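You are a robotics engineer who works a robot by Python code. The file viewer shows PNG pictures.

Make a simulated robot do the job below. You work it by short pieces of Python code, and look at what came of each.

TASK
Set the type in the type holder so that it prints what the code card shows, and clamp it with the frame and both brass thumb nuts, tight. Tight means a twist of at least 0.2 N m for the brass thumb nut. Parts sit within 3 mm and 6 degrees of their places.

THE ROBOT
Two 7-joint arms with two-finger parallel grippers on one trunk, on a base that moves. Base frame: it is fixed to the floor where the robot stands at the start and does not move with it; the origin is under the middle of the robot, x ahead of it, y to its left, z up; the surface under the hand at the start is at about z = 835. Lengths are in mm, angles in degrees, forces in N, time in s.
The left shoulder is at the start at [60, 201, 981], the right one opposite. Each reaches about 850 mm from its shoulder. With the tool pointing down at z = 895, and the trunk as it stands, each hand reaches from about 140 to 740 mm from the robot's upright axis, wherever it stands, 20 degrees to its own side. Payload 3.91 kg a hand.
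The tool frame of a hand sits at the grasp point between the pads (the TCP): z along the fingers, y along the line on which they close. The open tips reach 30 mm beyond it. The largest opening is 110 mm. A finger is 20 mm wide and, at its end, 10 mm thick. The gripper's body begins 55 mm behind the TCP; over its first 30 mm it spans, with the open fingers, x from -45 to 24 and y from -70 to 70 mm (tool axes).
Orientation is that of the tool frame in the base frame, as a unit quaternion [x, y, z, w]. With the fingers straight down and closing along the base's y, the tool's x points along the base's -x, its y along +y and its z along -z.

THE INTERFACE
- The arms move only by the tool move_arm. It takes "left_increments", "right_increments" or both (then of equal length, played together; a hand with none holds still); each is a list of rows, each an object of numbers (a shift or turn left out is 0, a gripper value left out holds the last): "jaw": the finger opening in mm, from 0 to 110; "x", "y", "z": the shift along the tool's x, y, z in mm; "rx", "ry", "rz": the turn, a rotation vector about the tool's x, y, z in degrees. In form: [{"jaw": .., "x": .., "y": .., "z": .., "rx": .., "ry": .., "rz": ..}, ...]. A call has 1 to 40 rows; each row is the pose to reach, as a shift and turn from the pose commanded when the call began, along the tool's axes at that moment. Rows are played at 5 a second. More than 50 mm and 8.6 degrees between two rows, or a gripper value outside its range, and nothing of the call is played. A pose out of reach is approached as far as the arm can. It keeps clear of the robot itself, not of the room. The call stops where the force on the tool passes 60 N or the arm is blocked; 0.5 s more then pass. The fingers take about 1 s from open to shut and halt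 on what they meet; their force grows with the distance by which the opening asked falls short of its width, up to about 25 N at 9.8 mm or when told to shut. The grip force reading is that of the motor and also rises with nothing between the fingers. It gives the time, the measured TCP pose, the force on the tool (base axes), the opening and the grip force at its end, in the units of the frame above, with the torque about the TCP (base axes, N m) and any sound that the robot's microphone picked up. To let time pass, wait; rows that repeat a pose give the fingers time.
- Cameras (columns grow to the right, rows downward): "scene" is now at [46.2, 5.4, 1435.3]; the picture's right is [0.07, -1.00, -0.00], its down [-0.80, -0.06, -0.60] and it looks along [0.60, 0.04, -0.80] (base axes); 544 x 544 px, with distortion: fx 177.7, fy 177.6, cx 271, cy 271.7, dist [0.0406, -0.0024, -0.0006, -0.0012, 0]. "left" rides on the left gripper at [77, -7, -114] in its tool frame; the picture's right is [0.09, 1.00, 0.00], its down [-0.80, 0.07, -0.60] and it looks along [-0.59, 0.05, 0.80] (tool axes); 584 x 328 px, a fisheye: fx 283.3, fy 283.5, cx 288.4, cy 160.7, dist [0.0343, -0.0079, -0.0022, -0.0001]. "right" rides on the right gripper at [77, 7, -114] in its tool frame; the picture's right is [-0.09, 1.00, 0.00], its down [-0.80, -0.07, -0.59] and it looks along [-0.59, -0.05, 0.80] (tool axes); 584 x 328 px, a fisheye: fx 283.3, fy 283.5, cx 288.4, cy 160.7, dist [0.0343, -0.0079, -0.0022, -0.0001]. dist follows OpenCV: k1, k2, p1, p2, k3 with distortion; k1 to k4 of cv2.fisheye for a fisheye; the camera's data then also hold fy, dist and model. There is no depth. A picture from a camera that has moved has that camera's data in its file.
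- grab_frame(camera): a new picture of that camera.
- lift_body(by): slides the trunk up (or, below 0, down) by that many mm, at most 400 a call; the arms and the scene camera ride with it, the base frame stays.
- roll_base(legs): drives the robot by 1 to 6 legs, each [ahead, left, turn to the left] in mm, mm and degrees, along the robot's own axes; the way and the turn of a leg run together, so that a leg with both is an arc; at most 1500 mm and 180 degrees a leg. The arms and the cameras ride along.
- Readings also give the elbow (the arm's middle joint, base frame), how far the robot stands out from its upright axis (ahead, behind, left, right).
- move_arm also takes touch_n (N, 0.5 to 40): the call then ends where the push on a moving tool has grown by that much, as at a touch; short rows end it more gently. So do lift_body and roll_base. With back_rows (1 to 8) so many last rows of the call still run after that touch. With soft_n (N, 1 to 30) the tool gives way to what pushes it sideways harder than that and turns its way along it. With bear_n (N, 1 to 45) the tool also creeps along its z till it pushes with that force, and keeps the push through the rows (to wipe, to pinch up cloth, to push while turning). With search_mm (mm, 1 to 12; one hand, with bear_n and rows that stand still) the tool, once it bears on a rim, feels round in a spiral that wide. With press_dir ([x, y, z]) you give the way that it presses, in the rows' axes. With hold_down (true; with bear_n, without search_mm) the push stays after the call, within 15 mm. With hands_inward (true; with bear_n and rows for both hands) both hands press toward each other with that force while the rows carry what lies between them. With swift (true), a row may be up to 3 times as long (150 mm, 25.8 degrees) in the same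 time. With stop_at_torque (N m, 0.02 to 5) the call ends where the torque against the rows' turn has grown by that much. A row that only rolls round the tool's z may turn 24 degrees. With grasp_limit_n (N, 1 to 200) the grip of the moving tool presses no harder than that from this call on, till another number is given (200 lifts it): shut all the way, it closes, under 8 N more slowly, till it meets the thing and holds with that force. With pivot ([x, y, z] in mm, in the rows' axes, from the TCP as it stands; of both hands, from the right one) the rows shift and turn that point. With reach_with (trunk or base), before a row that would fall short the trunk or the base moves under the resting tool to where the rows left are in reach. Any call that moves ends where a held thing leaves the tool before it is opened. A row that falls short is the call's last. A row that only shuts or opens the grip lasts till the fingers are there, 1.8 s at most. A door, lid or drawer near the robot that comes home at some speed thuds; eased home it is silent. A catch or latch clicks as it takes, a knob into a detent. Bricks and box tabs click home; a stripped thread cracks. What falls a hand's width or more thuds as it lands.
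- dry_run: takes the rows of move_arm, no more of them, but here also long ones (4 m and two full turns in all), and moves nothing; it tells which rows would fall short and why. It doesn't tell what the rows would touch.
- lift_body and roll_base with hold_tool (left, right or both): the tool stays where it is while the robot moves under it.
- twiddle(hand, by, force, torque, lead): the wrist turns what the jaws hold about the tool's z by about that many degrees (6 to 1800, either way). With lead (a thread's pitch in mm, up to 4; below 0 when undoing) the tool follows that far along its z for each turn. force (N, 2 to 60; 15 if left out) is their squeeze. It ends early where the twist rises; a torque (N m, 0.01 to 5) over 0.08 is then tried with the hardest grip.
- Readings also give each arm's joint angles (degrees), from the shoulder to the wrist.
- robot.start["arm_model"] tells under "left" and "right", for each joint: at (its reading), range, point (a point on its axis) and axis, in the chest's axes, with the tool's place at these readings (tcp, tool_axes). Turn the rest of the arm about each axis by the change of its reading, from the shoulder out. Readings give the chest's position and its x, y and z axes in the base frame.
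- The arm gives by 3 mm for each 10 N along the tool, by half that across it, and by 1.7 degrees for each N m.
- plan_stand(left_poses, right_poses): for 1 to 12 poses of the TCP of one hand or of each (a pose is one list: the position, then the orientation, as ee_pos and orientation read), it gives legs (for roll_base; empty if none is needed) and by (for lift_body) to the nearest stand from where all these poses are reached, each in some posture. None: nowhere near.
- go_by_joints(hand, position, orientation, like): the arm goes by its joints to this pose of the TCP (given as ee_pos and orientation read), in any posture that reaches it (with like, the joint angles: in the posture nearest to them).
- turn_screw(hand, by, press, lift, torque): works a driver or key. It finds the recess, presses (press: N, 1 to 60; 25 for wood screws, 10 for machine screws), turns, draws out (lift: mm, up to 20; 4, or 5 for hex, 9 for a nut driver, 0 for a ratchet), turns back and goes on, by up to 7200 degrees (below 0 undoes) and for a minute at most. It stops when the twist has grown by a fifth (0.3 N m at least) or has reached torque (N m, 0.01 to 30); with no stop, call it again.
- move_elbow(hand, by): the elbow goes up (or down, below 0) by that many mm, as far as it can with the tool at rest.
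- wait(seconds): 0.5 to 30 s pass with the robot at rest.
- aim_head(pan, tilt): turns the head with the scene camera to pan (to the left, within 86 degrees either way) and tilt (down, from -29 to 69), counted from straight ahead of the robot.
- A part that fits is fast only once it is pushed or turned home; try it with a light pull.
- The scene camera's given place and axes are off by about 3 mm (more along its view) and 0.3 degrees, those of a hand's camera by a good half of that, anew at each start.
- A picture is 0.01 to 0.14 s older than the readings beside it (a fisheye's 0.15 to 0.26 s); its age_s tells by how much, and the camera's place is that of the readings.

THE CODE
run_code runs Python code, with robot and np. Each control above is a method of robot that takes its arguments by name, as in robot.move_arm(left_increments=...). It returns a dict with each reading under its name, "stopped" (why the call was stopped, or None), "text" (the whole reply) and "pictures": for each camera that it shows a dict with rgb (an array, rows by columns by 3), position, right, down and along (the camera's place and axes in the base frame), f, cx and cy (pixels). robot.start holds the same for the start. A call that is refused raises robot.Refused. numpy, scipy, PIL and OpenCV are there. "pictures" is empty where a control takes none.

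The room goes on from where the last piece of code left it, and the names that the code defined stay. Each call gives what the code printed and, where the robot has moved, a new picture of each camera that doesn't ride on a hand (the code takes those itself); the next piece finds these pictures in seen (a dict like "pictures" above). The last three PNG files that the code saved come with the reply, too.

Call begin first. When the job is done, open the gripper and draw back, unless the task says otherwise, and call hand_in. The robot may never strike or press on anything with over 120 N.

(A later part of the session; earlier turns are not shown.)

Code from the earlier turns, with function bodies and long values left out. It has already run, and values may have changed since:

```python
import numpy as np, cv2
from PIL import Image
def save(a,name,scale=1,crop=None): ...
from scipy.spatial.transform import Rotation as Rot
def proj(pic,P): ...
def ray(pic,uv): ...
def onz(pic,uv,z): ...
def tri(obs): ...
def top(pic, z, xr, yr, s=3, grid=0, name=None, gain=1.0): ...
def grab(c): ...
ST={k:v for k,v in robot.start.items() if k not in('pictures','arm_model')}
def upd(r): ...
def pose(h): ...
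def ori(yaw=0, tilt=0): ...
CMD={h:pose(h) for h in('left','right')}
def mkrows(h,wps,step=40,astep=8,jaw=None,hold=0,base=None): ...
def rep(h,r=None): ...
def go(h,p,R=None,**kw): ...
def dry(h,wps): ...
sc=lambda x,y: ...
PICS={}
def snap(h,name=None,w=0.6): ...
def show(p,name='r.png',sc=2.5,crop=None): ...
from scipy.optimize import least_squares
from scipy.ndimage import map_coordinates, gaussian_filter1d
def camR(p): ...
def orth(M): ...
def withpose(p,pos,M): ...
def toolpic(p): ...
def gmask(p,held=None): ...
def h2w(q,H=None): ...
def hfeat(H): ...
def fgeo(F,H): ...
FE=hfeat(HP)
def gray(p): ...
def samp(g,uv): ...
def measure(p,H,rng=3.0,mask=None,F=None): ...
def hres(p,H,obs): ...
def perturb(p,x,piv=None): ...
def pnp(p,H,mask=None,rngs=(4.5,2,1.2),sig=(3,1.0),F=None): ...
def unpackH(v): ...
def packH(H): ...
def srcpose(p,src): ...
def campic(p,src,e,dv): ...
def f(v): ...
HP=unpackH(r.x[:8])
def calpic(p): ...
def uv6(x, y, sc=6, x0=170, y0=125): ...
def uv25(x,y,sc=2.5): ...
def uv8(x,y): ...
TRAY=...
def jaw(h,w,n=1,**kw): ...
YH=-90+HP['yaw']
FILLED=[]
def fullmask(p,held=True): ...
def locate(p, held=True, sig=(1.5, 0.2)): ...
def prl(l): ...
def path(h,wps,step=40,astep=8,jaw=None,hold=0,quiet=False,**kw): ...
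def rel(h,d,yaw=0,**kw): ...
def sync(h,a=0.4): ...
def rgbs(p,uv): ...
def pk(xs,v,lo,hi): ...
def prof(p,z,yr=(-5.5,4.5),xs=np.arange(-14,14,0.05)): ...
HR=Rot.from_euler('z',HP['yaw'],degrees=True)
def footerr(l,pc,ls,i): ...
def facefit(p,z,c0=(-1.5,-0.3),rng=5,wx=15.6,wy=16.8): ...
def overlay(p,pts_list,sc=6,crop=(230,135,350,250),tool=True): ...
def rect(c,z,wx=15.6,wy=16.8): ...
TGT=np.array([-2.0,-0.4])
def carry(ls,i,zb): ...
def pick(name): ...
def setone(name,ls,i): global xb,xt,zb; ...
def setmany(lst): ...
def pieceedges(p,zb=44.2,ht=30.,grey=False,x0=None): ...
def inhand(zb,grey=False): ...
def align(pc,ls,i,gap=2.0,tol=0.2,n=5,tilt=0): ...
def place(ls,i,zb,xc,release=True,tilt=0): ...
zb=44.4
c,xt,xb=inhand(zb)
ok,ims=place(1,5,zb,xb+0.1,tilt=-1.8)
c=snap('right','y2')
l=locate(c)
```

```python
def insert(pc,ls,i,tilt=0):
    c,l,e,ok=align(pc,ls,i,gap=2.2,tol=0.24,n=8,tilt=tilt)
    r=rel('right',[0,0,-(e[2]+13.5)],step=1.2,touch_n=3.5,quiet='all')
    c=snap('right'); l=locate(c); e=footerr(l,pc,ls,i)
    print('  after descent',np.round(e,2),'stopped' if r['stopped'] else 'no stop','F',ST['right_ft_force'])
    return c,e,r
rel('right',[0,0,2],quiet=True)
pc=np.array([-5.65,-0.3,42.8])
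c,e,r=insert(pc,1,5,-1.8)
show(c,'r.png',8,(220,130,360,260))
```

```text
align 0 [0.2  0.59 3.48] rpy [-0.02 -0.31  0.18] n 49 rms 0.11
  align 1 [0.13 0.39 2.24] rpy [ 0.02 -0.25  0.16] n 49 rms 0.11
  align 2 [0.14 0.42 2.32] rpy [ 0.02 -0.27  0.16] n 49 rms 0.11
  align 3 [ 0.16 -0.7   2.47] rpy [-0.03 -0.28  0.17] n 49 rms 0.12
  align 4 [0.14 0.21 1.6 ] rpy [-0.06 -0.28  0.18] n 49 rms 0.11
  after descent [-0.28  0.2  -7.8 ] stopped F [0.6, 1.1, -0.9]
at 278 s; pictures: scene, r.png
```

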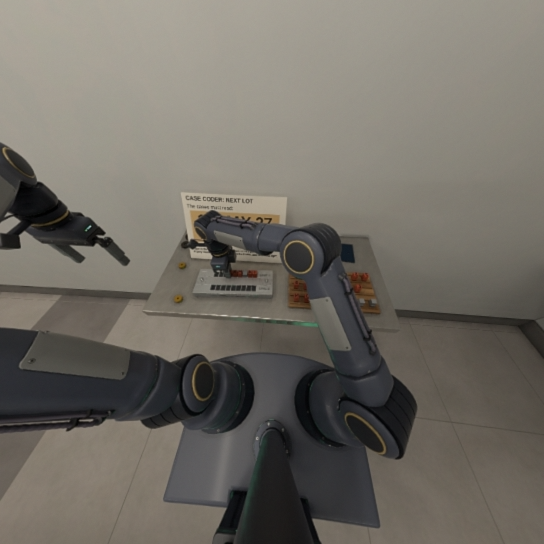

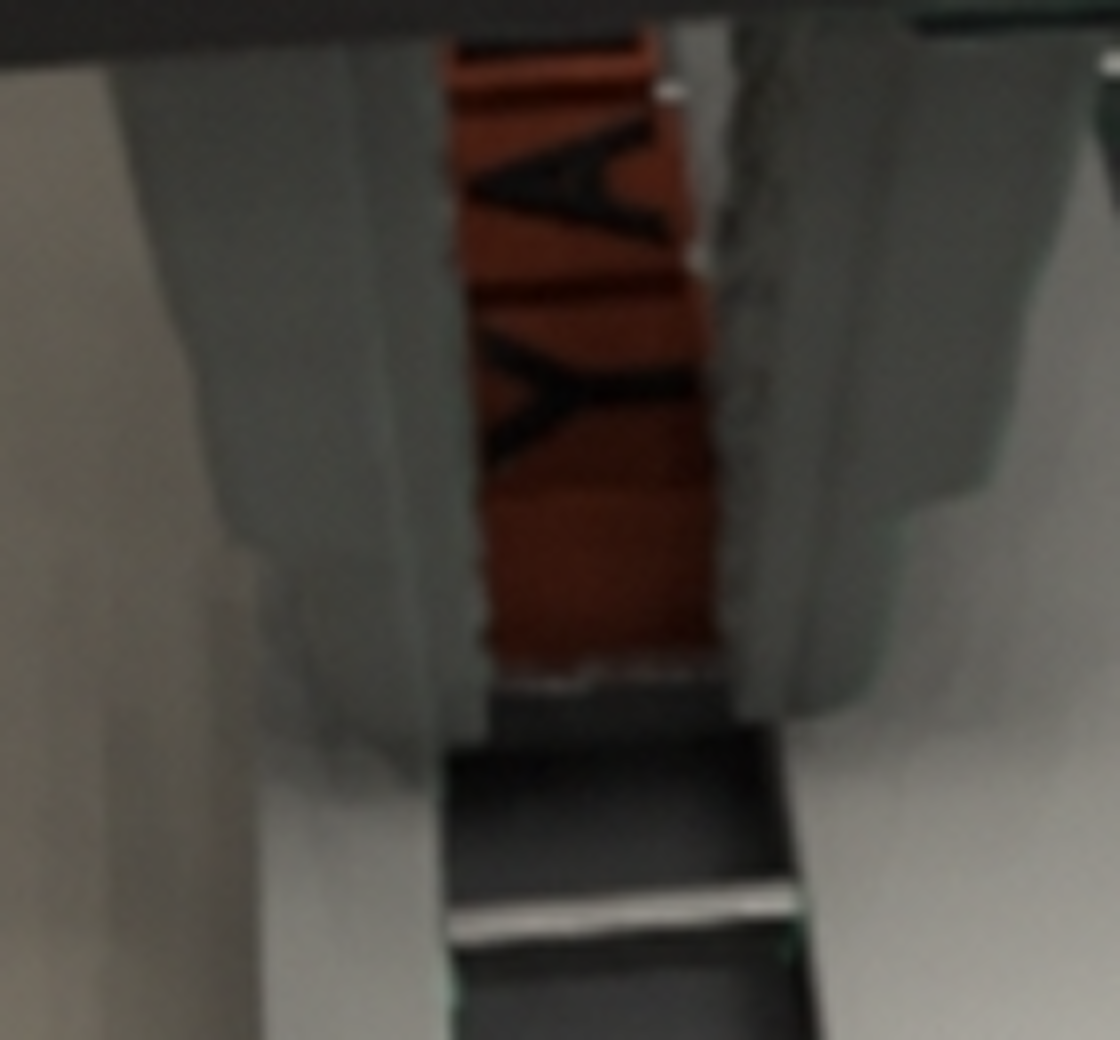

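```python
jaw('right',30,2); rel('right',[0,0,16],step=5,quiet=True); rel('right',[0,0,30],quiet=True)
FILLED.append((1,5)); c=snap('right'); CMD['right']=(CMD['right'][0],CMD['right'][1]); sync('right'); show(c,'r2.png',6,(220,130,360,290))
def facefit(p,z,c0=(-1.5,-0.3),rng=5,wx=15.6,wy=16.8,ht=30.):
    from scipy.ndimage import maximum_filter1d as mf
    tp=toolpic(p); st=0.1
    xs=c0[0]+np.arange(-rng-11,rng+11,st); ys=c0[1]+np.arange(-rng-11,rng+11,st)
    X,Y=np.meshgrid(xs,ys,indexing='ij'); src=np.sqrt(p['rgb'].astype(np.float32)/255)
    def rm(zz):
        uv=proj(tp,np.stack([X,Y,np.full_like(X,zz)],-1)).astype(np.float32)
        return cv2.remap(src,uv[...,0],uv[...,1],cv2.INTER_CUBIC)
    im=rm(z); ib=rm(z+ht)
    def G(im,ax,L):
        g=np.linalg.norm(gaussian_filter1d(cv2.blur(im,(15,1) if ax==0 else (1,15)),6,axis=ax,order=1),axis=2)
        g=np.log(np.clip(g,0.0006,0.008)); return cv2.blur(g,(L,1) if ax==0 else (1,L))
    gx=G(im,0,130); gy=G(im,1,80); gb=mf(G(ib,0,150),11,axis=0)
    n=len(xs); hx=int(round(wx/2/st)); hy=int(round(wy/2/st)); a=110; I=np.arange(a,n-a)
    S=gx[np.ix_(I-hx,I)]+gx[np.ix_(I+hx,I)]+gy[np.ix_(I-35,I-hy)]+gy[np.ix_(I-35,I+hy)]+gb[np.ix_(I+hx-3,I)]
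    S=cv2.GaussianBlur(S,(0,0),2)
    k=np.unravel_index(np.argmax(S),S.shape)
    return np.array([xs[I[k[0]]],ys[I[k[1]]]]),float(S.max()/5)
for n in('t10','g1','g9'):
    p=PICS[n]; print(n,facefit(p,p['tcp'][2]-873.5))
def pick(name):
    grey=name[0]=='_'; zt=868.5 if grey else 873.5; ht=25. if grey else 30.
    x,y=TRAY[name]; ims=[]
    p0=CMD['right'][0]
    path('right',[((p0[0],p0[1],max(p0[2],942)),None),((x+0.5,y+1.5,942),ori(-90))],jaw=32,quiet=True)
    upd(robot.wait(seconds=0.5)); sync('right',0.5)
    go('right',(x+0.5,y+1.5,912),ori(-90),step=15,quiet=True)
    c=snap('right'); sync('right',0.4); z=CMD['right'][0][2]-zt; f,s_=facefit(c,z,rng=4,ht=ht); ims.append(overlay(c,[rect(f,z)],3))
    print(name,'hover face',np.round(f,1),round(s_,3),'tcp',c['tcp'],np.round(CMD['right'][0],1))
    d=f-TGT
    assert np.abs(d).max()<3.6
    dz=887.0-CMD['right'][0][2]
    r=rel('right',[d[1]*0.7,d[0]*0.7,dz],step=8,touch_n=4,quiet=True); assert not r['stopped']
    zs=[887.0]
    for k in range(3):
        c=snap('right'); zs.append(c['tcp'][2]); z=np.mean(zs)-zt; f,s_=facefit(c,z,rng=3,ht=ht); d=f-TGT
        print('  low face',np.round(f,1),round(s_,3),'tcp',c['tcp'])
        if (abs(d[1])<0.9 and -1.3<d[0]<0.9) or k==2: break
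        rel('right',[d[1]*0.7,np.clip(d[0]*0.7,-1.3,1.3),0],quiet=True)
    ims.append(overlay(c,[rect(f,z)],3))
    jaw('right',0,2,grasp_limit_n=20); c=snap('right'); zs+=[c['tcp'][2]]
    print('  grip',ST['right_gripper_width'],ST['right_grip_force'],ST['right_ft_force'],c['tcp'])
    assert 14<ST['right_gripper_width']<18.5
    zb=np.mean(zs)-843.2
    rel('right',[0,0,15],step=6,quiet=True); rel('right',[0,0,42],quiet=True)
    sync('right')
    return zb,ims
setmany([('_b',1,6),('2a',1,7)])
```

```text
t10 (array([-1.3,  0.8]), -5.085102081298828)
g1 (array([-1.6,  2.6]), -4.913271903991699)
g9 (array([-1.4,  2.1]), -4.931016445159912)
_b hover face [-0.4 -1.2] -5.047 tcp [ 360.3 -285.   913.1] [ 360.4 -285.3  912.4]
  low face [-0.5  0.4] -5.13 tcp [ 360.8 -285.4  889.8]
  low face [-2.1  0.4] -5.14 tcp [ 360.6 -283.6  889.4]
  grip 15.9 18.2 [-0.2, -0.7, 2.4] [ 360.1 -284.   888.2]
  in hand: far -8.74 near 6.01 bot 5.42 -> xt -1.52 xb -2.08 [0.24 0.14 0.09]
  align 0 [-0.03  1.01  2.76] rpy [-0.4  -0.41 -0.02] n 40 rms 0.10
  align 1 [-0.05  1.06  3.02] rpy [-0.39 -0.48 -0.  ] n 40 rms 0.10
  align 2 [-0.01 -0.13  4.19] rpy [-0.54 -0.52  0.  ] n 41 rms 0.11
  after descent [0.94 0.21 2.71] stopped F [0.6, 0.8, -0.6]
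  rim
  align 0 [0.91 0.1  5.08] rpy [-0.49 -0.53 -0.  ] n 41 rms 0.11
  align 1 [-0.29  0.4   2.47] rpy [-0.35 -0.53 -0.01] n 40 rms 0.11
  align 2 [-0.42  0.37  2.46] rpy [-0.37 -0.53 -0.  ] n 40 rms 0.11
  align 3 [-0.49  0.38  2.51] rpy [-0.37 -0.52 -0.01] n 40 rms 0.11
  align 4 [-0.41  0.32  2.45] rpy [-0.27 -0.33 -0.01] n 40 rms 0.11
  after descent [-0.19  0.2   2.67] stopped F [0.3, 1.4, -0.1]
NOT SEATED
at 313 s; pictures: scene, r2.png, r.png
```

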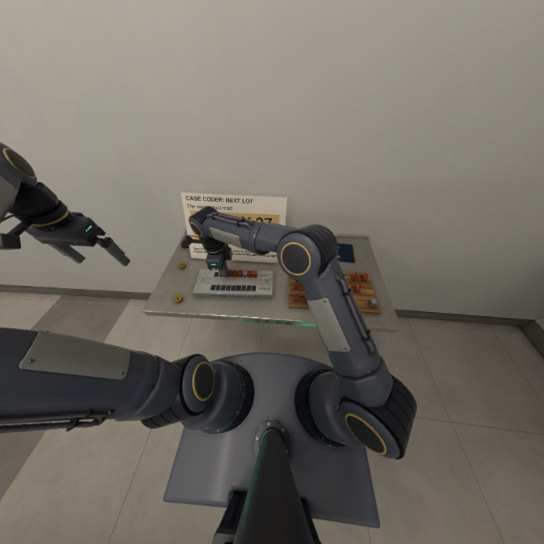

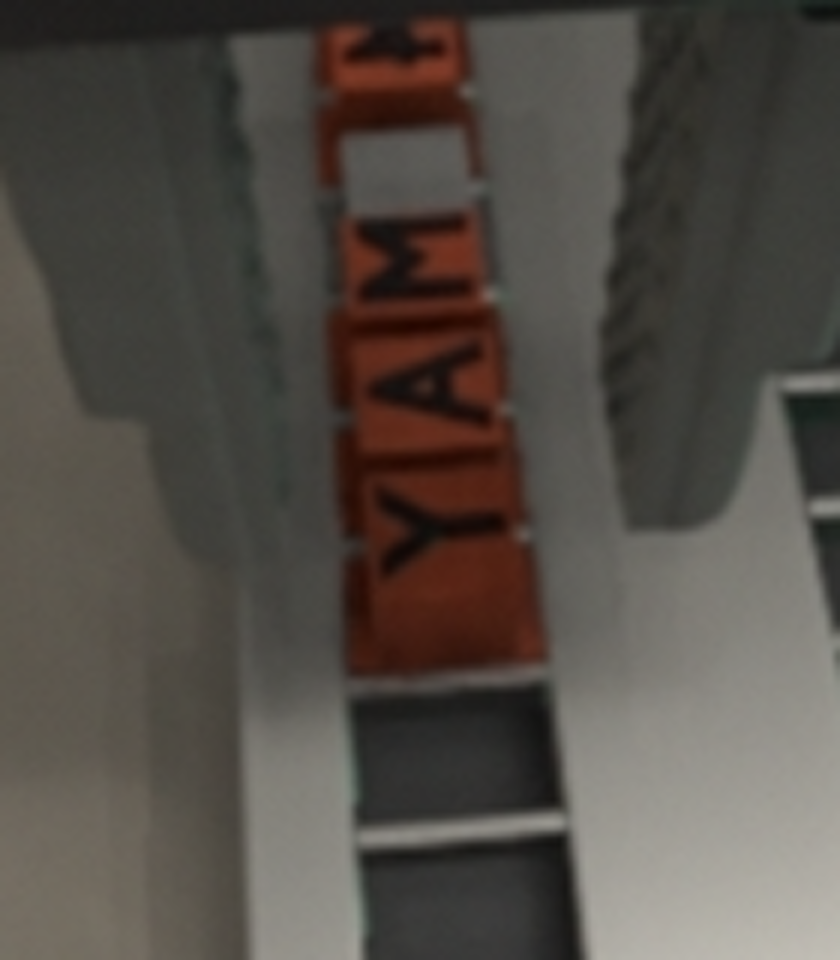

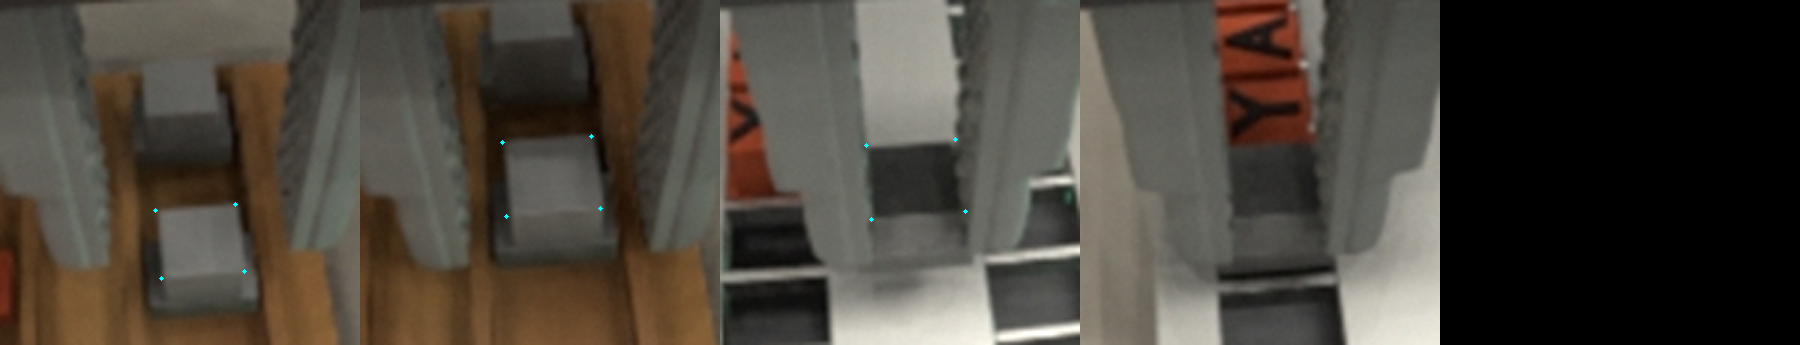

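```python
print(zb,xt,xb)
rel('right',[0,0,2],quiet=True)
pc=np.array([(xt+xb)/2-0.5*1.9,-0.3,zb+1.9])
c,e,r=insert(pc,1,6)
show(c,'r.png',8,(220,130,360,260))
```

```text
45.399999999999864 -1.5177583917972206 -2.0790130481119746
  align 0 [ 0.01 -1.46  2.19] rpy [-0.32 -0.25 -0.06] n 41 rms 0.11
  align 1 [-0.1   0.04  2.33] rpy [-0.25 -0.22 -0.05] n 41 rms 0.11
  after descent [ 0.24 -0.01 -8.81] stopped F [-0.1, 0.7, -0.5]
at 319 s; pictures: scene, r.png
```

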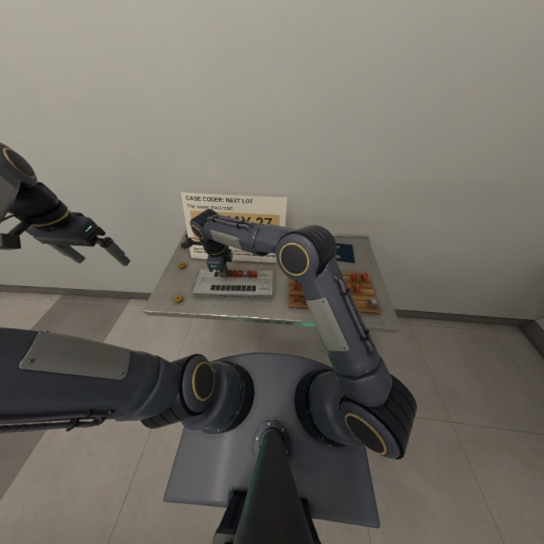

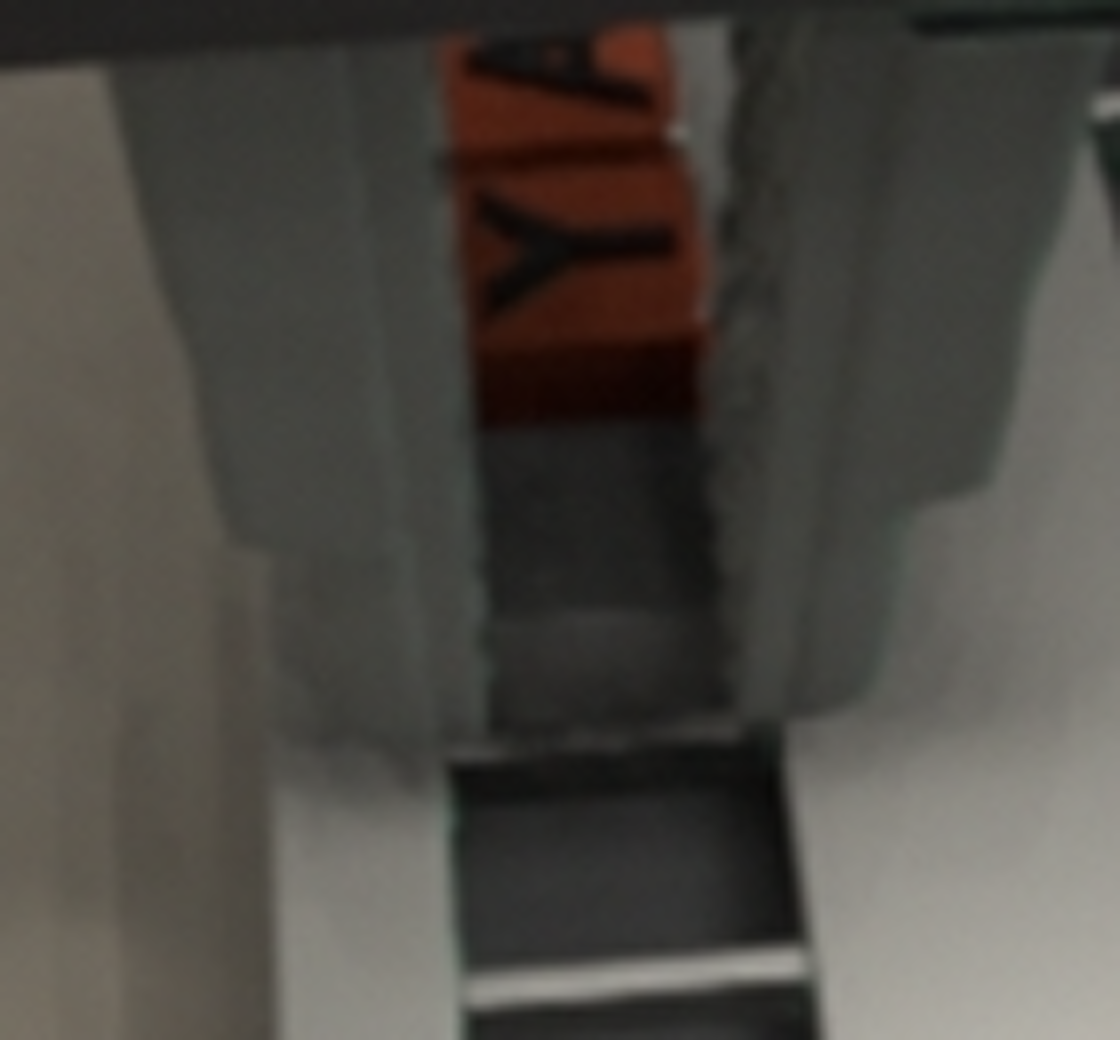

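```python
jaw('right',30,2); rel('right',[0,0,16],step=5,quiet=True); rel('right',[0,0,30],quiet=True)
FILLED.append((1,6)); c=snap('right'); sync('right')
LAST={}
def place(ls,i,zb,xc,release=True,tilt=0):
    pc=np.array([xc,-0.3,zb]); b=(i-4)*19; LAST['pc']=pc
    c=snap('right'); l=locate(c); print('  strip n',l['n'],np.round(l['x'],2))
    assert l['n']>=10 and l['rms']<0.3
    p0=CMD['right'][0]; dR=HR*(ori(-90,tilt)*l['R'].inv())*HR.inv()
    e=footerr(dict(t=l['t'],R=ori(-90,tilt)),pc,ls,i)
    R1=dR*CMD['right'][1]
    path('right',[(p0+HR.apply([-e[0]*0.97,0,0]),R1)],step=15,quiet=True)
    r=rel('right',HR.apply([0,-e[1]+0.7,0]),step=6,touch_n=3,quiet=True); assert not r['stopped']
    r=rel('right',[0,0,3.0-e[2]],step=4,touch_n=3,quiet=True)
    if r['stopped']: rel('right',[0,0,2],quiet=True)
    for attempt in range(4):
        c,l,e,ok=align(pc,ls,i,gap=2.4,tol=0.26,n=8,tilt=tilt)
        r=rel('right',[0,0,-(e[2]+13.5)],step=1.2,touch_n=3.5,quiet='all')
        c=snap('right'); l=locate(c); e=footerr(l,pc,ls,i)
        print('  after descent',np.round(e,2),'stopped' if r['stopped'] else 'no stop','F',ST['right_ft_force'])
        if e[2]<-3.5 or attempt==3 or abs(e[2])>4: break
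        pc[0]-=0.5*(e[2]-0.8); pc[2]+=e[2]-0.8; print('  rim; new pc',np.round(pc,2))
        rel('right',[0,0,2],quiet=True)
    if e[2]<-3.5 and (e[2]>-7.5 or not r['stopped']):
        r=rel('right',[0,0,-6],step=0.7,touch_n=5,quiet='all')
        c=snap('right'); l=locate(c); e=footerr(l,pc,ls,i); print('  pressed again',np.round(e,2),bool(r['stopped']))
    im=overlay(c,[],3); LAST['c']=c
    if e[2]>-6.8 or not r['stopped']: print('NOT SEATED'); return False,[im]
    if release:
        jaw('right',30,2); rel('right',[0,0,16],step=5,quiet=True); rel('right',[0,0,30],quiet=True)
        FILLED.append((ls,i)); c=snap('right'); sync('right')
    return True,[im,overlay(c,[],3,(230,160,350,275))]
def carry(ls,i,zb):
    b=min((i-4)*19+14,60)
    path('right',[(h2w([0,-150,82]),ori(YH)),(h2w([0,b,82]),None),(h2w([0,b,zb+15]),None)],quiet=True)
    LAST['b']=b
_place=place
def setone(name,ls,i):
    global zb,xt,xb
    zb,ims=pick(name); carry(ls,i,zb); c,xt,xb=inhand(zb,name[0]=='_')
    ims.append(overlay(c,[rect((xt,-0.3),zb-(25 if name[0]=='_' else 30))],3))
    if abs(xt-xb)>0.9:
        print('edges disagree'); return False,np.hstack(ims)
    db=(i-4)*19+10-LAST['b']
    if db>0: rel('right',HR.apply([0,db,0]),quiet=True)
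    ok,im2=place(ls,i,zb,(xt+xb)/2); ims+=im2
    while len(ims)<5: ims.append(np.zeros_like(ims[0]))
    return ok,np.hstack(ims)
setmany([('2a',1,7),('7',1,8)])
show(LAST['c'],'r2.png')
```

```text
2a hover face [-1.9  2.1] -5.362 tcp [466.1 -91.7 912. ] [467.8 -92.7 912. ]
  low face [-1.  -1.6] -5.309 tcp [468.9 -93.5 887.2]
  low face [-1.7 -0.4] -5.31 tcp [468.4 -93.3 887.4]
  grip 16.1 18.6 [-0.4, 0.2, 0.2] [468.2 -93.6 887.6]
  in hand: far -9.18 near 6.07 bot 5.49 -> xt -1.70 xb -2.01 [0.25 0.13 0.1 ]
  strip n 17 [ 1.13 -1.1  -0.19  0.02 -0.03  0.01]
  align 0 [-1.19  0.93  3.81] rpy [-0.42 -0.39 -0.41] n 27 rms 0.11
  align 1 [-0.23 -0.09  2.87] rpy [-0.42 -0.47  0.1 ] n 29 rms 0.12
  after descent [-0.24  0.27 -3.51] stopped F [0.2, -1.5, -0.3]
  pressed again [-0.19  0.17 -9.  ] False
NOT SEATED
at 347 s; pictures: scene, r.png, r2.png
```

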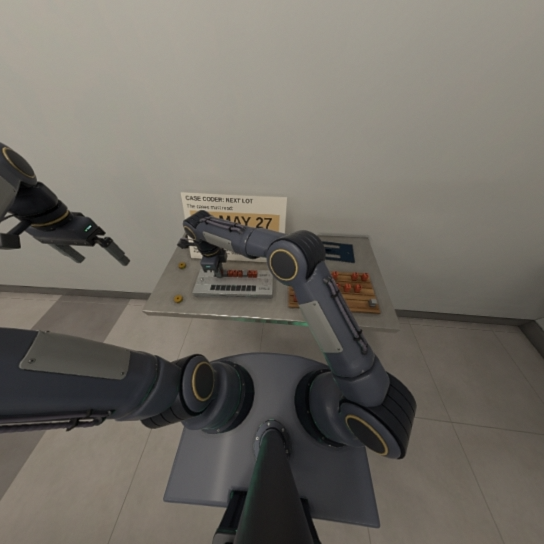

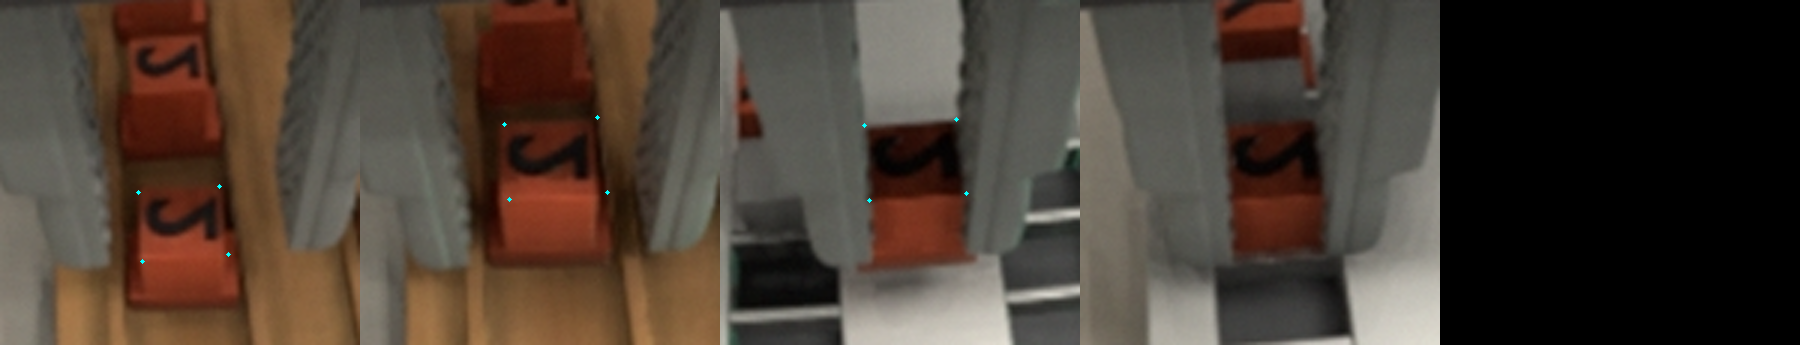

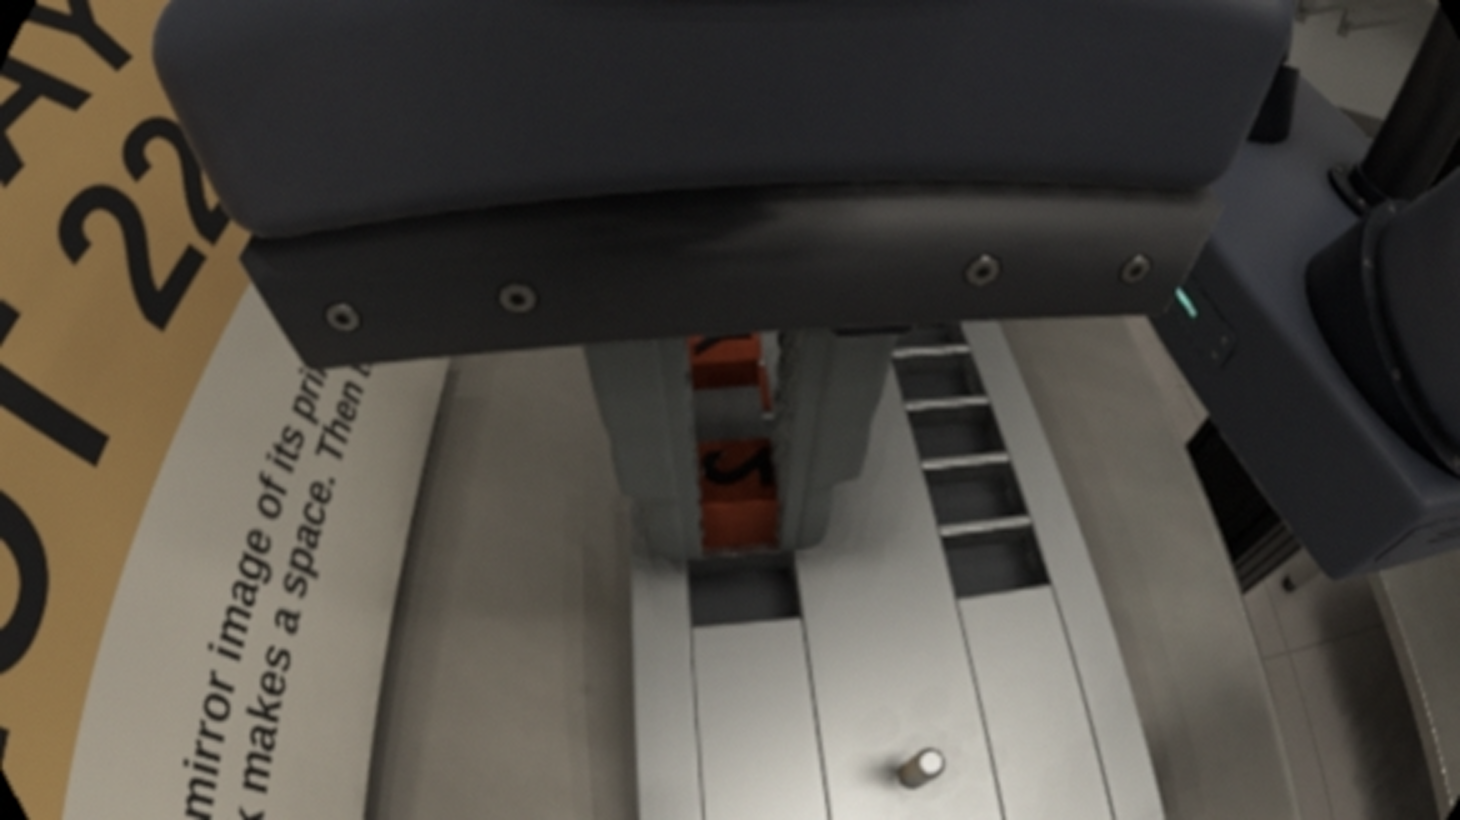

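```python
PICS['e1']=LAST['c']; PICS['e1']['loc']=locate(LAST['c'])
r=rel('right',[0,0,-4],step=0.7,touch_n=4,quiet='all')
c=snap('right','e2'); l=locate(c); c['loc']=l; print(np.round(footerr(l,LAST['pc'],1,7),2),bool(r['stopped']))
jaw('right',30,2); rel('right',[0,0,16],step=5,quiet=True); rel('right',[0,0,30],quiet=True)
FILLED.append((1,7)); c=snap('right','e3'); c['loc']=locate(c,held=False); sync('right')
setmany([('7',1,8)])
PICS['e4']=LAST['c']
c=snap('right','e5'); show(c,'r2.png')
```

```text
[ 0.31  0.1  -8.94] True
7 hover face [-1.9 -1.8] -5.227 tcp [ 469.9 -322.4  912.3] [ 469.5 -322.8  912.1]
  low face [-2.4  0.2] -5.227 tcp [ 468.9 -322.3  886.2]
  grip 15.9 18.2 [1.6, 0.5, 0.8] [ 468.3 -322.1  885.8]
  in hand: far -10.45 near 4.72 bot 4.36 -> xt -3.01 xb -3.14 [0.26 0.12 0.1 ]
  strip n 5 [-0.    0.16 -2.14  0.01  0.    0.02]
Traceback (most recent call last):
  File "code36", line 7, in <module>
    setmany([('7',1,8)])
    ~~~~~~~^^^^^^^^^^^^^
  File "code27", line 69, in setmany
    ok,im=setone(*a); rows.append(im)
          ~~~~~~^^^^
  File "code35", line 46, in setone
    ok,im2=place(ls,i,zb,(xt+xb)/2); ims+=im2
           ~~~~~^^^^^^^^^^^^^^^^^^^
  File "code35", line 8, in place
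    assert l['n']>=10 and l['rms']<0.3
           ^^^^^^^^^^^^^^^^^^^^^^^^^^^
AssertionError
at 371 s; pictures: scene
```

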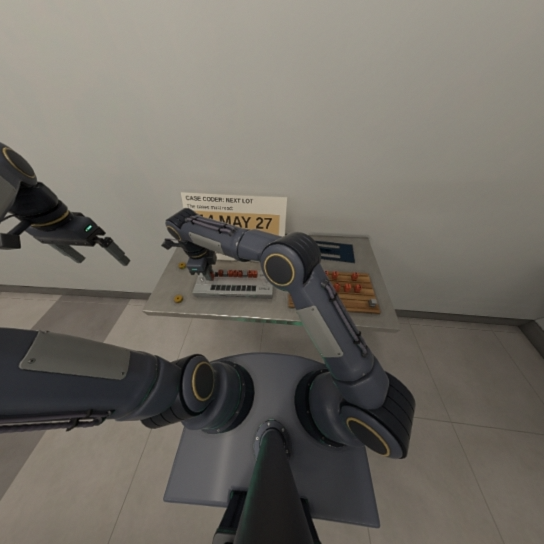

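```python
c=snap('right','e6'); show(c,'r2.png')
def toph(q,z,ar,br,s=6,gain=1.3):
    A=ar[1]-np.arange(int((ar[1]-ar[0])*s))/s; B=br[1]-np.arange(int((br[1]-br[0])*s))/s
    X,Y=np.meshgrid(A,B,indexing='ij')
    uv=proj(q,h2w(np.stack([X,Y,np.full_like(X,z)],-1).reshape(-1,3))).reshape(X.shape+(2,)).astype(np.float32)
    im=cv2.remap(q['rgb'],uv[...,0],uv[...,1],cv2.INTER_CUBIC)
    return np.clip(im*gain,0,255).astype(np.uint8),A,B
for n in('h11','h4','h2','h1','h5','h6','h10','h0','h8'):
    F0=FILLED; FILLED=[]; PICS[n]['loc']=locate(PICS[n],held=False); FILLED=F0
ims=[]
for n in('e1','e3','h11','h4'):
    q=PICS[n]['loc']['pic']; im,A,B=toph(q,0,(-62,62),(70,150),4.5); ims.append(im)
    g=im.astype(float).mean(2)[:,(B>92)&(B<104)].mean(1)
    d2=gaussian_filter1d(g,3,order=2); d1=np.abs(gaussian_filter1d(g,3,order=1))
    print(n,[np.round(pk(A,d2,a-2,a+2),2).tolist() for a in(-42.3,-17.7,17.7,42.3)],[np.round(pk(A,d1,a-3,a+3),2).tolist() for a in(-55,55)])
Image.fromarray(np.hstack(ims)).save('t.png')
```

```text
e1 [[-42.32, 2.21], [-17.77, 2.29], [17.61, 2.63], [42.15, 1.54]] [[-54.69, 7.46], [54.85, 9.31]]
e3 [[-42.27, 2.16], [-17.69, 2.06], [17.66, 2.21], [42.17, 1.39]] [[-54.64, 8.41], [54.84, 10.72]]
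h11 [[-42.23, 0.34], [-17.71, 0.12], [17.76, 0.59], [41.78, 0.25]] [[-52.0, 0.0], [54.69, 1.9]]
h4 [[-42.46, 1.39], [-17.73, 0.95], [17.62, 0.6], [41.79, 0.32]] [[-54.7, 4.6], [55.12, 5.97]]
at 372 s; pictures: scene, r2.png, t.png
```

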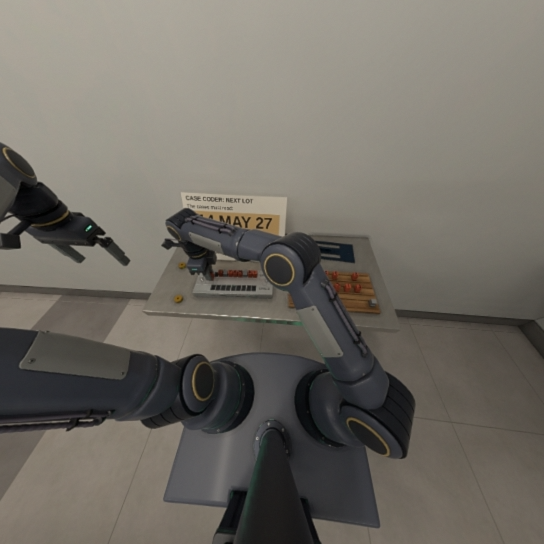

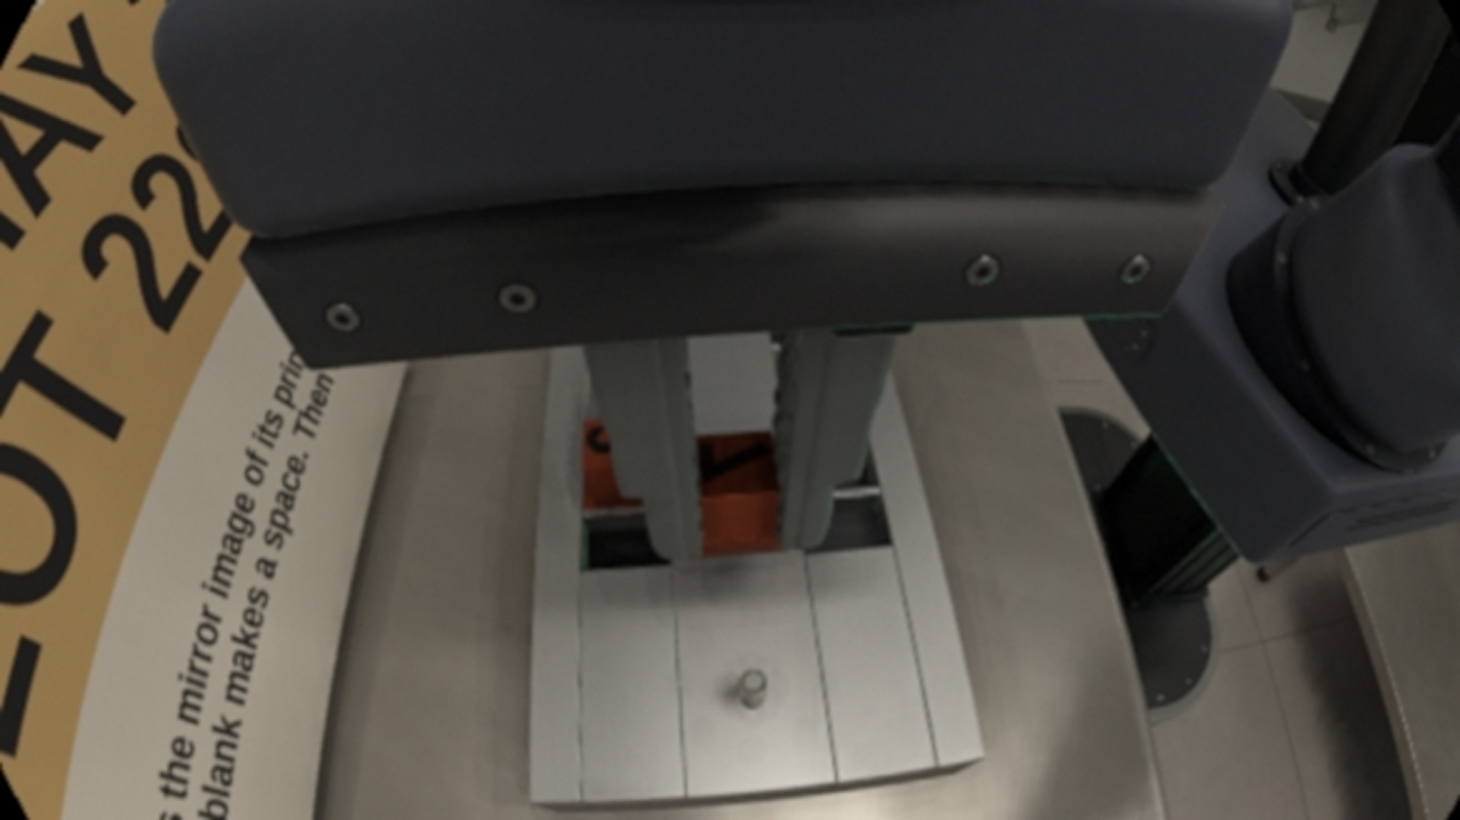

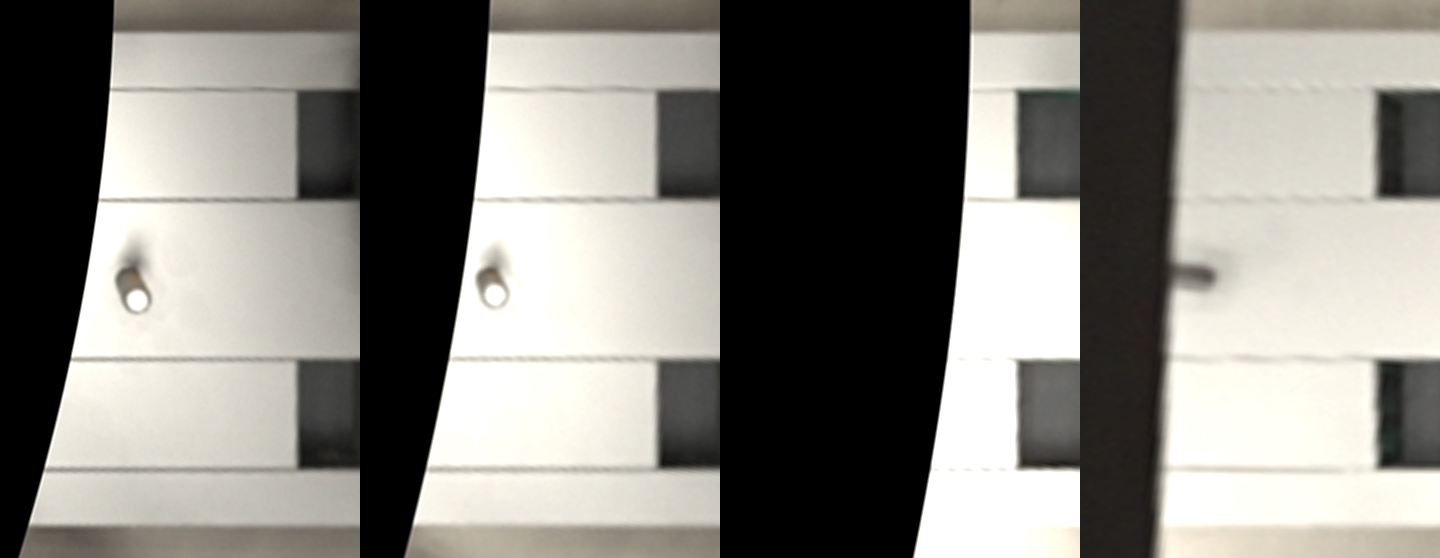

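```python
BX=[144.0]
def fgeo(F,H):
    P=[];N=[]
    for k,ls,i,sg,t in F:
        a=ls*H['d']/2
        if k=='L': P.append((a+sg*H['l']/2,(i-4)*H['pitch']+t,0));N.append((sg,0,0))
        elif k=='D': P.append((a+t,(i-3.5)*H['pitch'],0));N.append((0,1,0))
        elif k=='E': P.append((a+t,sg*(4*H['pitch']+H['w']/2),0));N.append((0,sg,0))
        elif k=='S': P.append((a+sg*12.27,t,0));N.append((1,0,0))
        elif k=='O': P.append((ls*54.75,t,0));N.append((-ls,0,0))
        elif k=='X': P.append((t,sg*BX[0],0));N.append((0,-sg,0))
    return np.array(P,float),np.array(N,float)
def gray(p):
    g=p['rgb'].astype(np.float32)/255
    return np.minimum(g[...,0],g[...,1])*0.8+g[...,2]*0.2
def measure(p,H,rng=3.0,mask=None,F=None):
    F=F or FE
    g=gray(p); m=gmask(p) if mask is None else mask
    P,N=fgeo(F,H); T=np.cross(N,[0,0,1.])
    ss=np.arange(-rng-1.5,rng+1.51,0.1); tt=np.linspace(-2.5,2.5,7)
    Q=P[:,None,None]+N[:,None,None]*ss[None,:,None,None]+T[:,None,None]*tt[None,None,:,None]
    uv=proj(p,h2w(Q.reshape(-1,3),H)).reshape(Q.shape[:3]+(2,))
    ok=map_coordinates(m,[uv[...,1],uv[...,0]],order=0,cval=0).min((1,2))>0
    pr=samp(g,uv).mean(2); out=[]
    for j,f in enumerate(F):
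        if not ok[j]: continue
        th=0.025
        if f[0]=='D': sc_=-gaussian_filter1d(pr[j],8,order=2,mode='nearest')*64
        elif f[0]=='S': sc_=gaussian_filter1d(pr[j],5,order=2,mode='nearest')*25; th=0.006
        else: sc_=gaussian_filter1d(pr[j],5,order=1,mode='nearest')*10
        v=sc_[15:-15]; k=np.argmax(v)
        if k==0 or k==len(v)-1 or v[k]<th: continue
        dk=0.5*(v[k-1]-v[k+1])/(v[k-1]-2*v[k]+v[k+1])
        s0=ss[15+k]+0.1*dk
        out.append((f,proj(p,h2w(P[j]+N[j]*s0,H)),s0))
    return out
FE0=hfeat(HP)+[('E',ls,0,1,0) for ls in(1,-1)]
FS=[('S',ls,0,sg,t) for ls in(1,-1) for sg in(1,-1) for t in(92,104,116,128,136)]+[('O',ls,0,0,t) for ls in(1,-1) for t in(-130,-100,-70,-40,-10,20,40,60,80,100,120)]
FX=[('X',0,0,1,t) for t in(-48,-36,-30,-24,-12,12,24,30,36,48)]
def fullmask(p,held=True):
    m=gmask(p,held=((-11,8),(-13,13),(8,46)) if held else None)
    q=calpic(p)
    for ls,i in FILLED:
        g=np.array([[ls*30+a,(i-4)*19+b,z] for a in(-9,9) for b in(-8,3) for z in(0,)]+[[ls*30+a,(i-4)*19+b,21.5] for a in(-10,10) for b in(-9,9)],float)
        cv2.fillConvexPoly(m,cv2.convexHull(np.round(proj(q,h2w(g))).astype(np.int32)),0)
    return m
def feats(useX=True):
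    F=[f for f in FE0 if not((f[0]=='L' and (f[1],f[2]) in FILLED) or (f[0]=='D' and (f[1],f[2]+1) in FILLED) or (f[0]=='E' and f[3]==-1 and (f[1],0) in FILLED))]
    return F+FS+(FX if useX else [])
def locate(p,held=True,sig=(1.5,0.2),useX=True):
    q=calpic(p); m=fullmask(p,held); x=np.zeros(6); piv=p['tcp']; F=feats(useX)
    for rng in(3.5,1.8,1.2):
        obs=measure(perturb(q,x,piv),HP,rng,m,F)
        x=least_squares(lambda x:np.r_[hres(perturb(q,x,piv),HP,obs)/0.15,x[:3]/sig[0],x[3:]/sig[1]],x,loss='soft_l1').x
    qq=perturb(q,x,piv); res=hres(qq,HP,obs)
    Hi=Rot.from_euler('z',-HP['yaw'],degrees=True)
    t=Hi.apply(p['tcp']+x[:3]-HP['c']); Rt=Hi*Rot.from_rotvec(np.radians(x[3:]))*p['R']
    nb=sum(o[0][0] in 'DEX' for o in obs)
    return dict(pic=qq,t=t,R=Rt,n=len(obs) if nb>=2 else 0,nb=nb,rms=np.sqrt(np.mean(np.minimum(res**2,0.5))),x=x,obs=obs)
for n in('e1','e2'):
    prl(PICS[n]['loc']); prl(locate(PICS[n],useX=False))
l=locate(PICS['e6'],useX=False); prl(l); print(l['nb'])
print([round(o[2],2) for o in measure(l['pic'],HP,3,None,FX)])
for n in('h0','h8','h2'): print(n,[round(o[2],2) for o in measure(PICS[n]['loc']['pic'],HP,3,None,FX)])
```

```text
tool in holder [29.72 59.48 35.08] rpy [-0.59 -0.51  0.05] n 25 rms 0.09 corr [ 1.04 -0.19  0.03 -0.08 -0.36 -0.02]
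tool in holder [29.83 59.37 34.82] rpy [-0.53 -0.32  0.02] n 50 rms 0.10 corr [ 1.16 -0.3  -0.24 -0.03 -0.17 -0.06]
tool in holder [30.29 59.34 35.14] rpy [-0.51 -0.41  0.07] n 25 rms 0.10 corr [ 0.92 -0.7   0.48 -0.08 -0.35 -0.  ]
tool in holder [30.41 59.27 35.03] rpy [-0.41 -0.28  0.05] n 50 rms 0.10 corr [ 1.04 -0.77  0.37  0.   -0.21 -0.02]
tool in holder [ 0.88 85.21 58.95] rpy [ 0.38  0.15 -0.14] n 34 rms 0.14 corr [ 0.33  0.36 -1.31  0.21  0.16 -0.13]
2
[np.float64(-0.58), np.float64(-0.59), np.float64(-0.65), np.float64(-0.69), np.float64(-0.6), np.float64(-0.71)]
h0 [np.float64(-0.88), np.float64(-0.96), np.float64(-0.92), np.float64(-0.93), np.float64(-0.97), np.float64(-1.02), np.float64(-1.13), np.float64(-1.18), np.float64(-1.03)]
h8 [np.float64(-1.05), np.float64(-1.08), np.float64(-1.08), np.float64(-1.18), np.float64(-1.17), np.float64(-1.27), np.float64(-1.18), np.float64(-1.34), np.float64(-1.26), np.float64(-1.24)]
h2 [np.float64(-1.14), np.float64(-1.04), np.float64(-1.16), np.float64(-1.12)]
at 372 s; pictures: none, as the robot has not moved
```

```python
BX[0]=144.8
print(zb,xt,xb)
ok,ims=place(1,8,zb,(xt+xb)/2)
Image.fromarray(np.hstack(ims)).save('r.png')
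```

```text
43.133333333333326 -3.011097027640489 -3.14493832401891
  strip n 42 [ 0.29  0.57 -1.27  0.15  0.13 -0.14]
  align 0 [-0.76  1.09  3.16] rpy [-0.74 -0.27  0.05] n 49 rms 0.10
  align 1 [ 0.7  -0.26  3.37] rpy [-0.68 -0.34  0.03] n 50 rms 0.10
  align 2 [ 0.65 -0.22  3.29] rpy [-0.71 -0.29  0.03] n 50 rms 0.09
  align 3 [-0.38  0.65  3.16] rpy [-0.72 -0.23  0.02] n 49 rms 0.11
  align 4 [-0.28 -0.42  3.2 ] rpy [-0.71 -0.19  0.02] n 50 rms 0.11
  align 5 [-0.31 -0.42  3.21] rpy [-0.7  -0.22  0.02] n 50 rms 0.11
  after descent [-0.1  -0.36 -9.  ] stopped F [0.2, -0.4, -0.3]
at 388 s; pictures: scene, r.png
```

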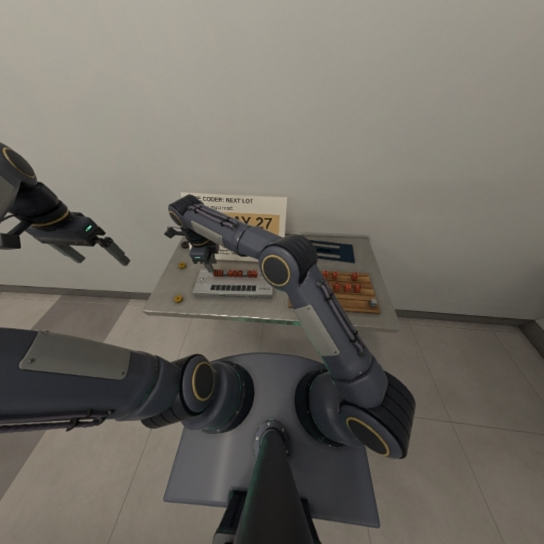

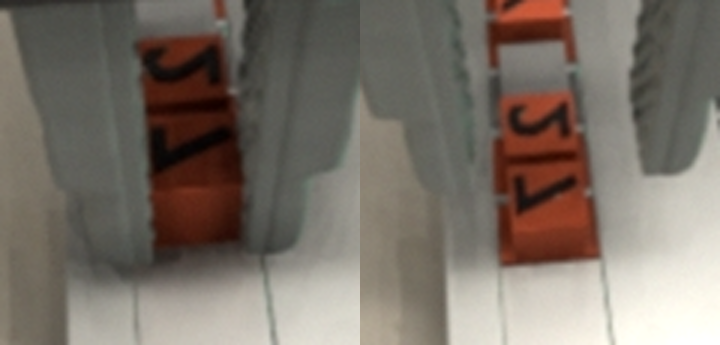

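```python
setmany([('L',-1,0),('O',-1,1),('T',-1,2)])
```

```text
L hover face [-1.7 -0.6] -5.213 tcp [ 414.7 -284.8  910.7] [ 414.8 -285.   911.5]
  low face [-0.5 -2.9] -5.121 tcp [ 416.2 -287.2  887.9]
  low face [-1.   0.7] -5.279 tcp [ 414.5 -284.5  887.9]
  low face [-1.3 -0.2] -5.131 tcp [ 416.2 -285.8  889.1]
  grip 16.5 17.9 [-0.6, -0.3, 0.9] [ 414.5 -284.4  887.9]
  in hand: far -9.87 near 5.45 bot 5.11 -> xt -2.36 xb -2.39 [0.26 0.13 0.12]
  strip n 28 [ 1.41 -0.45 -0.46  0.1  -0.12  0.08]
  align 0 [0.56 1.23 2.85] rpy [-0.08  0.21  0.  ] n 21 rms 0.12
  align 1 [0.63 0.09 3.03] rpy [-0.02  0.15  0.05] n 21 rms 0.11
  align 2 [-0.46 -0.11  2.34] rpy [0.02 0.12 0.02] n 21 rms 0.12
  align 3 [ 0.53 -0.29  2.69] rpy [-0.08  0.16  0.03] n 21 rms 0.13
  align 4 [ 0.49 -0.29  2.7 ] rpy [-0.15  0.1  -0.02] n 21 rms 0.13
  align 5 [-0.53  0.46  2.95] rpy [-0.13  0.14  0.05] n 21 rms 0.12
  align 6 [-0.53  0.46  2.92] rpy [-0.13  0.16  0.05] n 21 rms 0.12
  align 7 [0.39 0.13 2.43] rpy [-0.12  0.17  0.01] n 21 rms 0.12
  after descent [ -0.    -0.5  -10.64] stopped F [0.4, 0.7, 0.2]
O hover face [0.7 2.5] -5.289 tcp [359.3 -96.  911.1] [360.  -95.8 911.6]
  low face [-1.6 -2.1] -5.379 tcp [361.7 -95.3 886.5]
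  low face [-3.8 -2.7] -5.342 tcp [361.  -96.1 886.3]
  low face [0.1 0.1] -5.301 tcp [358.6 -96.3 887. ]
  grip 16.2 18.8 [-0.4, -0.1, -0.1] [359.8 -96.4 887. ]
  in hand: far -8.78 near 6.40 bot 6.22 -> xt -1.34 xb -1.28 [0.25 0.13 0.13]
  strip n 27 [ 0.08 -0.57  0.69  0.03 -0.13  0.13]
  align 0 [2.61 1.44 2.2 ] rpy [-0.12 -0.05 -0.22] n 22 rms 0.11
  align 1 [0.13 0.09 2.75] rpy [-0.15 -0.06 -0.2 ] n 21 rms 0.11
  after descent [ 0.8  -0.34 -0.62] stopped F [0.5, 0.8, 0.8]
  rim; new pc [-0.6  -0.3  42.14]
  align 0 [0.8  0.23 2.2 ] rpy [-0.19 -0.09 -0.16] n 19 rms 0.11
  align 1 [-0.31  1.    2.38] rpy [-0.15 -0.04 -0.19] n 22 rms 0.10
  align 2 [0.6  0.74 1.93] rpy [-0.15 -0.06 -0.21] n 22 rms 0.11
  align 3 [ 0.59 -0.42  2.25] rpy [-0.16 -0.03 -0.21] n 22 rms 0.12
  align 4 [-0.51 -0.65  1.36] rpy [-0.15 -0.05 -0.18] n 21 rms 0.12
  align 5 [-0.52  0.2   2.78] rpy [-0.13 -0.04 -0.21] n 22 rms 0.11
  align 6 [0.52 0.01 2.96] rpy [-0.13 -0.05 -0.21] n 22 rms 0.12
  align 7 [0.45 0.02 2.96] rpy [-0.17 -0.05 -0.18] n 22 rms 0.11
  after descent [-0.36  0.02 -8.73] stopped F [0.5, 0.6, -0.3]
T hover face [-1.2 -2. ] -5.219 tcp [ 361.2 -135.7  911.9] [ 360.8 -134.4  912. ]
  low face [-1.6  1.2] -5.319 tcp [ 358.8 -134.6  887.2]
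  low face [-2.2 -1.7] -5.343 tcp [ 358.7 -133.3  885.8]
  low face [-2.9 -0.5] -5.343 tcp [ 358.2 -133.3  885.7]
  grip 15.9 19.0 [0.4, -0.3, 1.2] [ 358.9 -131.   885. ]
  in hand: far -10.89 near 4.46 bot 4.05 -> xt -3.36 xb -3.45 [0.23 0.11 0.1 ]
  strip n 27 [ 0.82 -0.26 -0.87  0.04 -0.11 -0.02]
  align 0 [1.78 0.34 4.3 ] rpy [ 0.22 -0.03  0.02] n 22 rms 0.13
  align 1 [-0.27 -0.19  1.95] rpy [ 0.19 -0.07  0.02] n 21 rms 0.13
  after descent [  0.18  -0.55 -10.31] stopped F [-0.1, 0.5, 0.4]
at 490 s; pictures: scene, r.png
```

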